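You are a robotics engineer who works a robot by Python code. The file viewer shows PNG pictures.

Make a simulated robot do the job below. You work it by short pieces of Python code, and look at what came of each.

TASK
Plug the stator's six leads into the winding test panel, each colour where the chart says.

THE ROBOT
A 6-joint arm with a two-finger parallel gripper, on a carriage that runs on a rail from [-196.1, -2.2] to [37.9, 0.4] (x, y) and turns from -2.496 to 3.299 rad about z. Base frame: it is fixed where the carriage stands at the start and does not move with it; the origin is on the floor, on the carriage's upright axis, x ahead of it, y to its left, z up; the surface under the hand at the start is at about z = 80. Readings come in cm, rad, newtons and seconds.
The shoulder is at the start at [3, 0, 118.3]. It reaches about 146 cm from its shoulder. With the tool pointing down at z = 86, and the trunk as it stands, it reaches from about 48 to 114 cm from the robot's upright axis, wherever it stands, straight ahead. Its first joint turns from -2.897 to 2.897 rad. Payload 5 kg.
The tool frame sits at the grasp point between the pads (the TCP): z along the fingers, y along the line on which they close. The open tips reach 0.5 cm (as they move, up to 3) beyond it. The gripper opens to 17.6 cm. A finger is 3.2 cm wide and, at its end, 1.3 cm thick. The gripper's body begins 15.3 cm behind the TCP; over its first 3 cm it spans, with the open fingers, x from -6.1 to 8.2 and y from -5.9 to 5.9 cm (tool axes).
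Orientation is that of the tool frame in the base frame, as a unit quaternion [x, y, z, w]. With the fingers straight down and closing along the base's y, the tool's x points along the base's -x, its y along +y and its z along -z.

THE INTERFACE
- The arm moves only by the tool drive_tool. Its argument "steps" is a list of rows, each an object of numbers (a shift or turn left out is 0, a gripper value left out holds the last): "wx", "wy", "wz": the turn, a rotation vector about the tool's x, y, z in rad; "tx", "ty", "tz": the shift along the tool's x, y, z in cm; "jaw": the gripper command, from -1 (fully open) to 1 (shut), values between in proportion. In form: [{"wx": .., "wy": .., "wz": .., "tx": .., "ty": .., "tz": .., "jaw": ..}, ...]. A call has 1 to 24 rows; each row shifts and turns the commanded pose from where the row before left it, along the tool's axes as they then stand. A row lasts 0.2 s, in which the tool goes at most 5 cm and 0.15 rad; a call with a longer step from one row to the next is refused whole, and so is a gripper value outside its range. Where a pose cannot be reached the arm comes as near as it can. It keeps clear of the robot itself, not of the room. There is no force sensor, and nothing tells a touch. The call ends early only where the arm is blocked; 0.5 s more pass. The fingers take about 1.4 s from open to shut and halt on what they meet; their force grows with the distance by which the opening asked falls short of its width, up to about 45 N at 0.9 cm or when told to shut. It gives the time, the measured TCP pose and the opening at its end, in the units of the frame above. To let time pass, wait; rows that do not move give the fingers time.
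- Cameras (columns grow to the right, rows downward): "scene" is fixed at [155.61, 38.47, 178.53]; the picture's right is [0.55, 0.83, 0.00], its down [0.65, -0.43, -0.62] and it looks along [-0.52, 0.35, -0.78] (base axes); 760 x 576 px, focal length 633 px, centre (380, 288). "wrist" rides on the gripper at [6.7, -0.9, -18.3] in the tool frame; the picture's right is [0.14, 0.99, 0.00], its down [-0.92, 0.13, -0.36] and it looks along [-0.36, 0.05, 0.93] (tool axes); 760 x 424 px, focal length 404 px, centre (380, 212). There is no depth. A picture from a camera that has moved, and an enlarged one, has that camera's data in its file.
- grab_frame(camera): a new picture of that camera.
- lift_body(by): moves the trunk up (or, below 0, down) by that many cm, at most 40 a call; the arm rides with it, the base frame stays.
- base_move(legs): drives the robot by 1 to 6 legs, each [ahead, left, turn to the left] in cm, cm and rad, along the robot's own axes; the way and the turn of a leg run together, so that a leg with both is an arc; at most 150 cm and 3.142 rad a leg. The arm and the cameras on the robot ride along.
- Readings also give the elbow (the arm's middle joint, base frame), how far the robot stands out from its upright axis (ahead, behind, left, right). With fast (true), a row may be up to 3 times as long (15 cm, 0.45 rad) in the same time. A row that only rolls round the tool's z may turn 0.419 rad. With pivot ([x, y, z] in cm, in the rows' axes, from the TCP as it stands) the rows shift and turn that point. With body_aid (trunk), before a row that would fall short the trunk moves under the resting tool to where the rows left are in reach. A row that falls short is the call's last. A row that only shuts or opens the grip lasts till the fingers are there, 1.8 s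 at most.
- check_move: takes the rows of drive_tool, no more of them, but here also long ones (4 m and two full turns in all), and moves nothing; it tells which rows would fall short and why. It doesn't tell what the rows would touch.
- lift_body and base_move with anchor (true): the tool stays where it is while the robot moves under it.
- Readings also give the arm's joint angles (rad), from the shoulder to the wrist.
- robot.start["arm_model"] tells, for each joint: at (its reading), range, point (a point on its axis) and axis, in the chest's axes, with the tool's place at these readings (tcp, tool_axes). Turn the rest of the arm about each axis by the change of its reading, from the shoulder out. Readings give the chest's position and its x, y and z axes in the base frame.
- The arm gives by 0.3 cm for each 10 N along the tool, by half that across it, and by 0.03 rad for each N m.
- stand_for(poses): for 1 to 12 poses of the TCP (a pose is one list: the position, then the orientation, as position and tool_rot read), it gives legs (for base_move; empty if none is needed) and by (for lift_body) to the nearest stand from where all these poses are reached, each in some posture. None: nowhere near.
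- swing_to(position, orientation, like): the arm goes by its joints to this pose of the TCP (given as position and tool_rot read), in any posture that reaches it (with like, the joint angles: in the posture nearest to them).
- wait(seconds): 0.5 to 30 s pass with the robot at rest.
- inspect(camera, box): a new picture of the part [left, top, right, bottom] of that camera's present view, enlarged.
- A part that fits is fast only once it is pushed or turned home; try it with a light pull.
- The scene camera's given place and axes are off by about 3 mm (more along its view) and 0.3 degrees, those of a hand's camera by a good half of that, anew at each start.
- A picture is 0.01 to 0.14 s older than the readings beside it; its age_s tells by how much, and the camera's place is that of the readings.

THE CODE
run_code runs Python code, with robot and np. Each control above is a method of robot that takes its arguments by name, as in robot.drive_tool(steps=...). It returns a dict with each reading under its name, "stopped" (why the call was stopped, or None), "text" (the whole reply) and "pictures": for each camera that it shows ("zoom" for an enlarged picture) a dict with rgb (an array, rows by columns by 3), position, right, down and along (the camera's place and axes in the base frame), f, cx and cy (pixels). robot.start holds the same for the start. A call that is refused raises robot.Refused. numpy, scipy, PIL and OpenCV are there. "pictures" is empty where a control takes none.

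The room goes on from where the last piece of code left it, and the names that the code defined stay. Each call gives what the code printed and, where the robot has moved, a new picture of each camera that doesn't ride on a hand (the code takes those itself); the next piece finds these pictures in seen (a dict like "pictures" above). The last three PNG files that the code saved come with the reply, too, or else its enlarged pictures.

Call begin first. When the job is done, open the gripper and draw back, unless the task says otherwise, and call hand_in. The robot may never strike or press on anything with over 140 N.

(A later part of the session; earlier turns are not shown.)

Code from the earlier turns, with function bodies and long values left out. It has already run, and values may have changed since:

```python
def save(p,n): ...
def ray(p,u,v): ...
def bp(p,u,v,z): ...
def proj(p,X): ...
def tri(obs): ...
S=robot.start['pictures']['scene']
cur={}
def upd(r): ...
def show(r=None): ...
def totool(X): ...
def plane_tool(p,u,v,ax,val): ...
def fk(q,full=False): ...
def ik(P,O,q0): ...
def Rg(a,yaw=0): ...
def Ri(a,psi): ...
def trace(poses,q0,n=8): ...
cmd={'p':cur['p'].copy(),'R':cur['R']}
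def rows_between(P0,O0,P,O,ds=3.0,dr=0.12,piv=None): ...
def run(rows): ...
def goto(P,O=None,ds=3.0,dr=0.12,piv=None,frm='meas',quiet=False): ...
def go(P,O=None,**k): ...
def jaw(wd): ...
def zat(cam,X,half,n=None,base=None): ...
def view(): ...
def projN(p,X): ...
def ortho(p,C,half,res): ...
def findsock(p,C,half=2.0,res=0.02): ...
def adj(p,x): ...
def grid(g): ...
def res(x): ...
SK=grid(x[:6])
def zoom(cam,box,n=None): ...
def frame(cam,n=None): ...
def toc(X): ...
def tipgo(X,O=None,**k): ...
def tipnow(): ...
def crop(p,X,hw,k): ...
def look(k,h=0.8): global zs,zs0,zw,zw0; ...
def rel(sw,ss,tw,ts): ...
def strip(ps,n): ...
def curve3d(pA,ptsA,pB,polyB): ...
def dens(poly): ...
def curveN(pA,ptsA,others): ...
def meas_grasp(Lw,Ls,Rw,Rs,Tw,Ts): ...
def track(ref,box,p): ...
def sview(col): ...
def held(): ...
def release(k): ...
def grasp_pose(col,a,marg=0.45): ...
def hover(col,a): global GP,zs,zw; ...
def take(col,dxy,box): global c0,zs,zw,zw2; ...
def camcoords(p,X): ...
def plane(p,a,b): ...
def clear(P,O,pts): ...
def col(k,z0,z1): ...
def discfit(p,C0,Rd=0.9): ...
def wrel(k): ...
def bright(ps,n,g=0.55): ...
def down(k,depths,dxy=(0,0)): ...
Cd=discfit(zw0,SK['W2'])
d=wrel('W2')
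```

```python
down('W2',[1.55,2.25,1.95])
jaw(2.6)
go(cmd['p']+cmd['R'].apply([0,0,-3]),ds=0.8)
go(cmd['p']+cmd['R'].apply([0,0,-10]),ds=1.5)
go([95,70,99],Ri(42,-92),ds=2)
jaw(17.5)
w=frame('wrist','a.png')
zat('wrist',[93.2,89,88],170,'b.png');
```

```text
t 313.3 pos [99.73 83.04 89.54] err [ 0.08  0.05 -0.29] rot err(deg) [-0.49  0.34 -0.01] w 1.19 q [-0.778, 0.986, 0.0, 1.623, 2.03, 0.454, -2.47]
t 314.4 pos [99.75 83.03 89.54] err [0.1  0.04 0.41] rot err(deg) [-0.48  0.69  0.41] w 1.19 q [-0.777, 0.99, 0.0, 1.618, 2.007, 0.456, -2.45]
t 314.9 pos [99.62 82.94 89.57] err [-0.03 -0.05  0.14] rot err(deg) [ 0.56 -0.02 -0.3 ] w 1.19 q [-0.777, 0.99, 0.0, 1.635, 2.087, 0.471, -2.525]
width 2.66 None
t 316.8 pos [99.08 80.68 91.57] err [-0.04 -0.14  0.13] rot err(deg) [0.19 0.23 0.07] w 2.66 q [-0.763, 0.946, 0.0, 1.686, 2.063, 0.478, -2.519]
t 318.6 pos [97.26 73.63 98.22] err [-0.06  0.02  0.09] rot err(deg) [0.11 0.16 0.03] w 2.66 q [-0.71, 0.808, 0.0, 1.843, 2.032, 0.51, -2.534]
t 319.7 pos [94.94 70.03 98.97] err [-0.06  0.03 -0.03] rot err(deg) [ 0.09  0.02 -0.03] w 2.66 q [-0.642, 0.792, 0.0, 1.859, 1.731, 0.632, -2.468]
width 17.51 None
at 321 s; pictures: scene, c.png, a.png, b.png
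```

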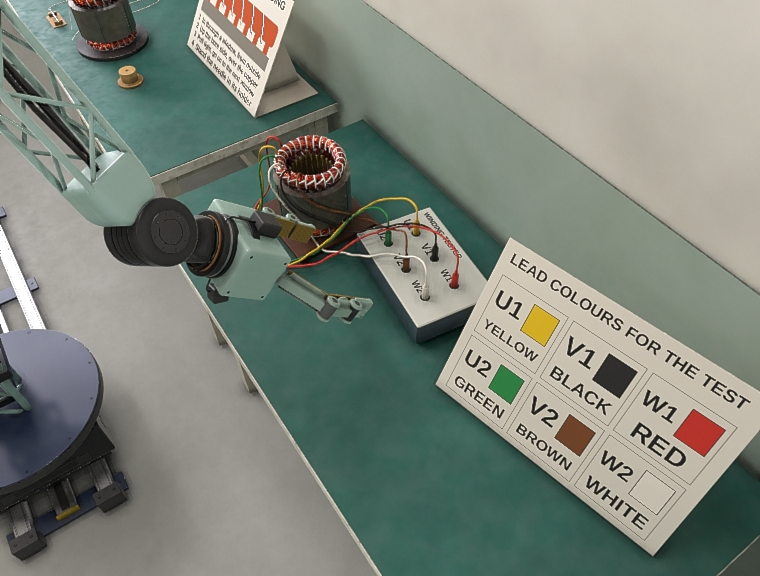

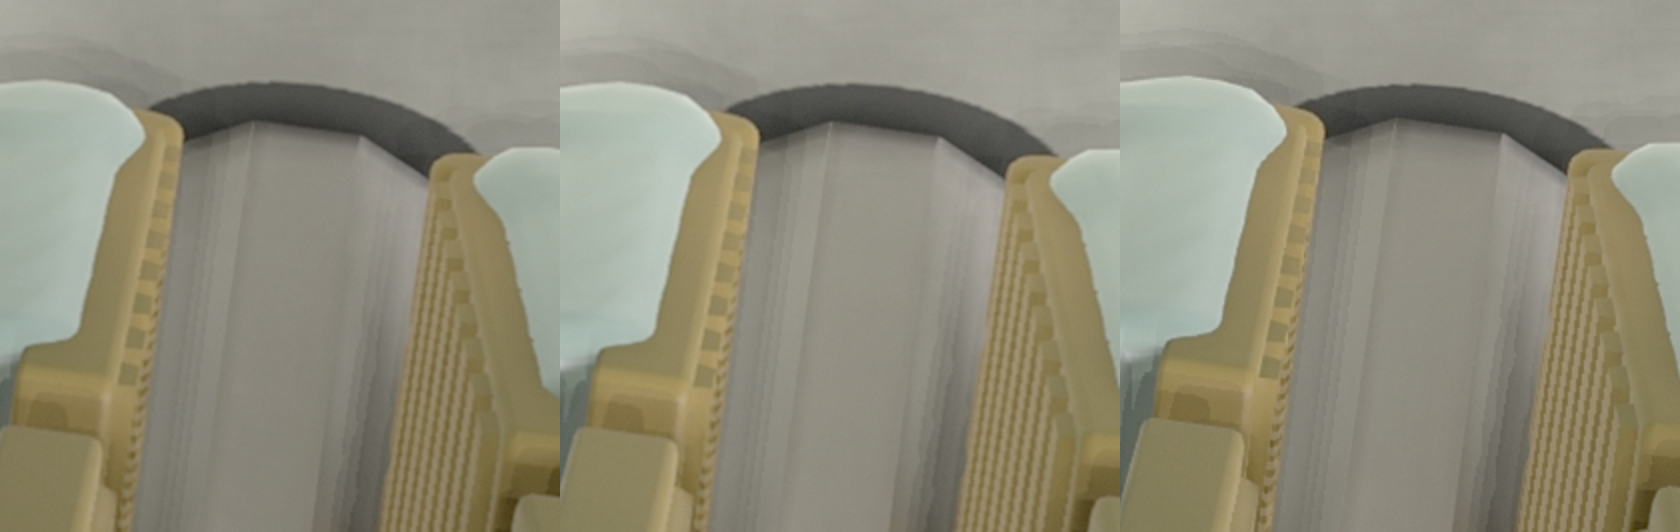

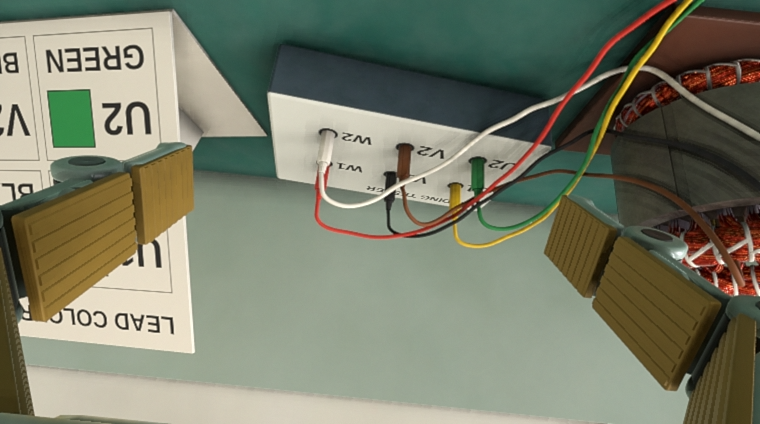

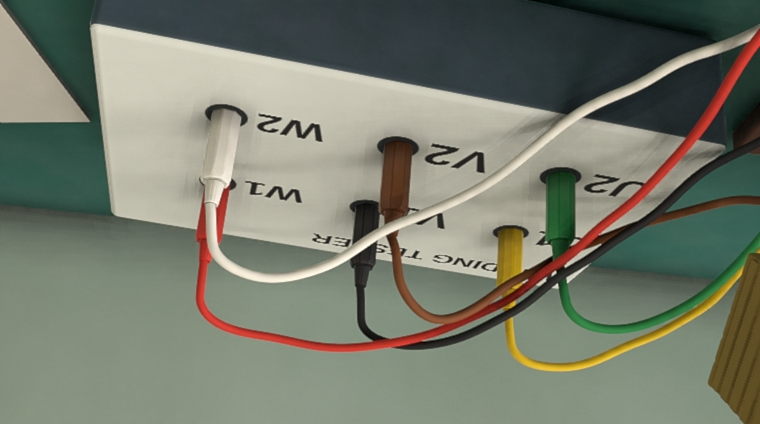

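```python
go([92,60,112],ds=3)
go([78,50,120],Rg(0,-30))
robot.wait(seconds=3)
zoom('scene',[365,195,491,305],'a.png')
zoom('scene',[430,230,760,560],'b.png')
f=frame('scene')
for n,b in {'stator':(290,132,352,190),'tester':(400,305,470,345),'chart':(480,300,700,480),'base':(290,240,320,262)}.items(): print(n,track(S,b,f))
zoom('scene',[220,120,500,360],'c.png');
```

```text
t 322.9 pos [ 92.33  60.02 112.15] err [0.33 0.02 0.15] rot err(deg) [-0.3   0.27 -0.19] w 17.51 q [-0.55, 0.553, 0.0, 1.998, 1.508, 0.67, -2.288]
t 325.6 pos [ 80.67  51.69 118.67] err [ 2.67  1.69 -1.33] rot err(deg) [  7.52   4.53 -10.23] w 17.57 q [-0.764, 0.379, 0.0, 1.852, 0.192, 0.873, -1.803]
stator (array([-0.01, -0.  ]), 0.99)
tester (array([-0.02, -0.  ]), 1.0)
chart (array([ 0., -0.]), 1.0)
base (array([-152.01,  -50.74]), 0.67)
at 329 s; pictures: scene, a.png, b.png, c.png
```

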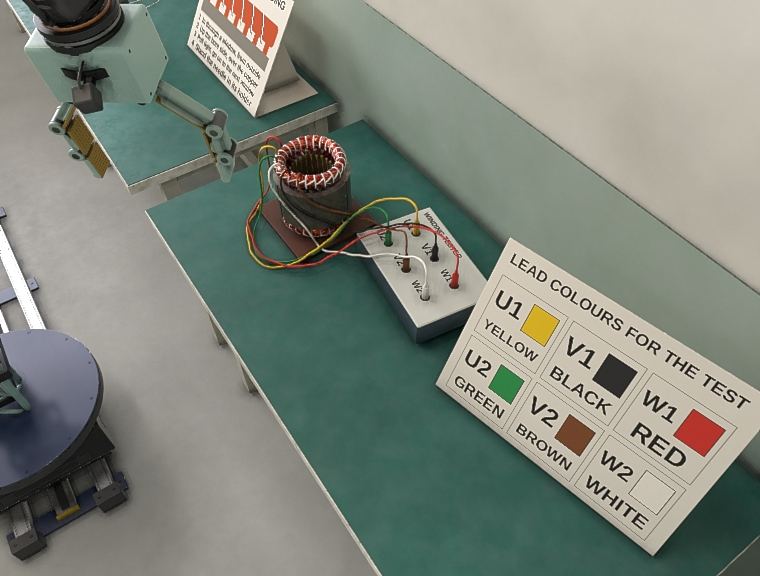

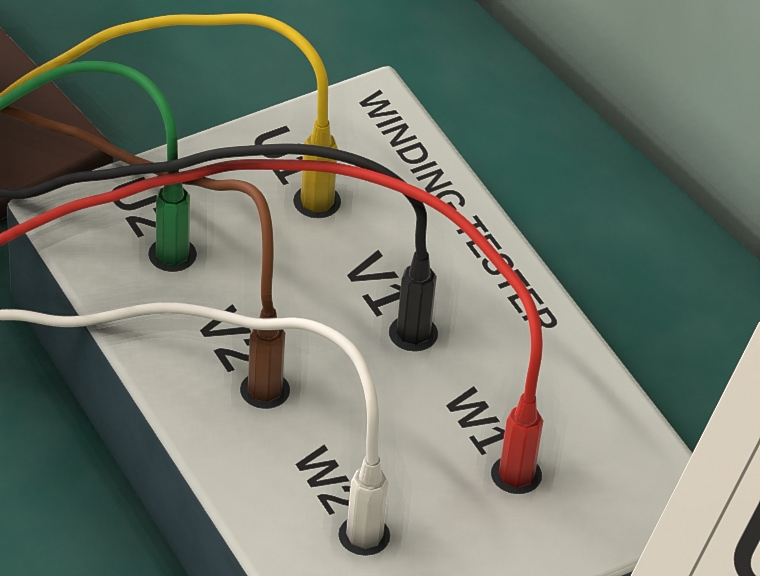

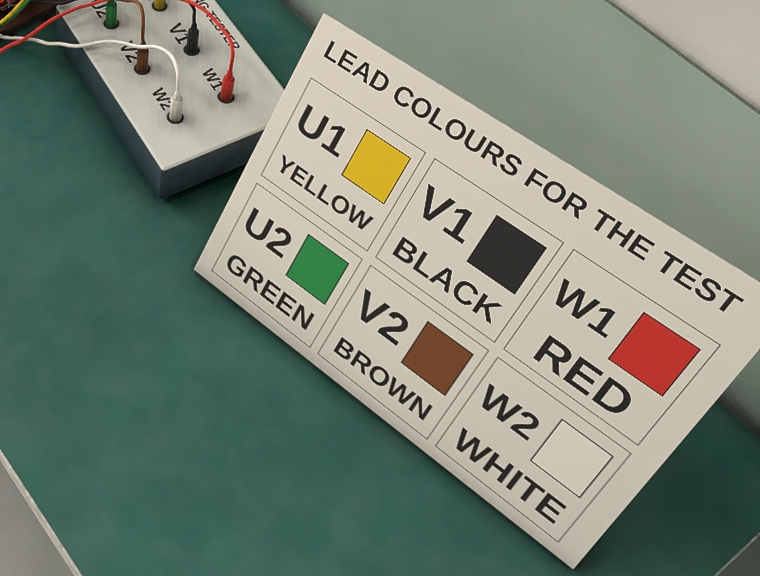

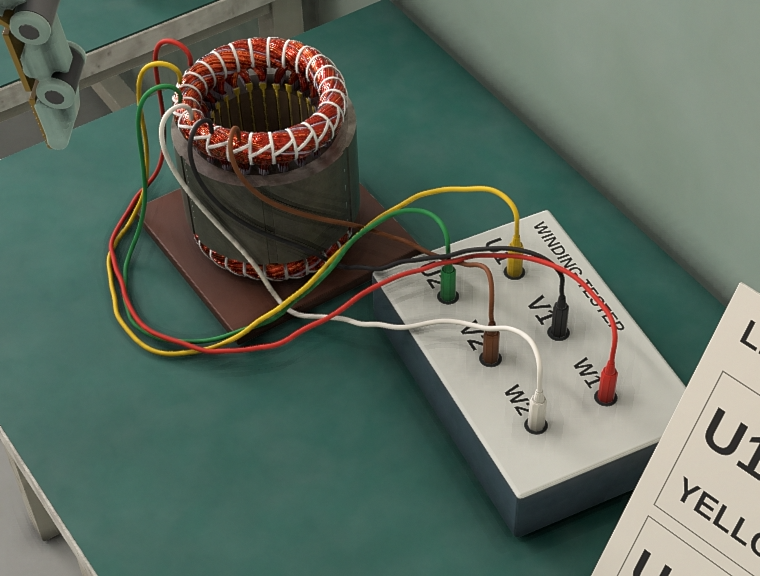

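```python
print(cur['r']['text'])
```

```text
time_s: 325.6
position: [80.67, 51.69, 118.67]
tool_rot: [0.936, -0.343, -0.055, -0.053]
gripper_width: 17.57
joint angles: [-0.764, 0.379, 0.0, 1.852, 0.192, 0.873, -1.803]
elbow: [53.91, 19.51, 176.6]
out of reach, approached as far as the arm can: row 11 (row 11: the arm would meet the robot's body; short by 1.5 cm and 0.105 rad)
joints allow a turn about the tool's z of: [4.712, -1.047]
trunk travel left (down, up): [-15.0, 20.0]
robot x, y, heading: [30.22, 0.35, -0.009]
stands out: [59.4, 249.6, 60.6, 24.7]
chest position: [30.13, 0.3, 118.35]
chest axes: [[1.0, -0.0078, 0.0001], [0.0078, 1.0, 0.0], [-0.0001, 0.0, 1.0]]
at 329 s; pictures: none, as the robot has not moved
```

Request:
hand_in()

```text
Handed in.
```

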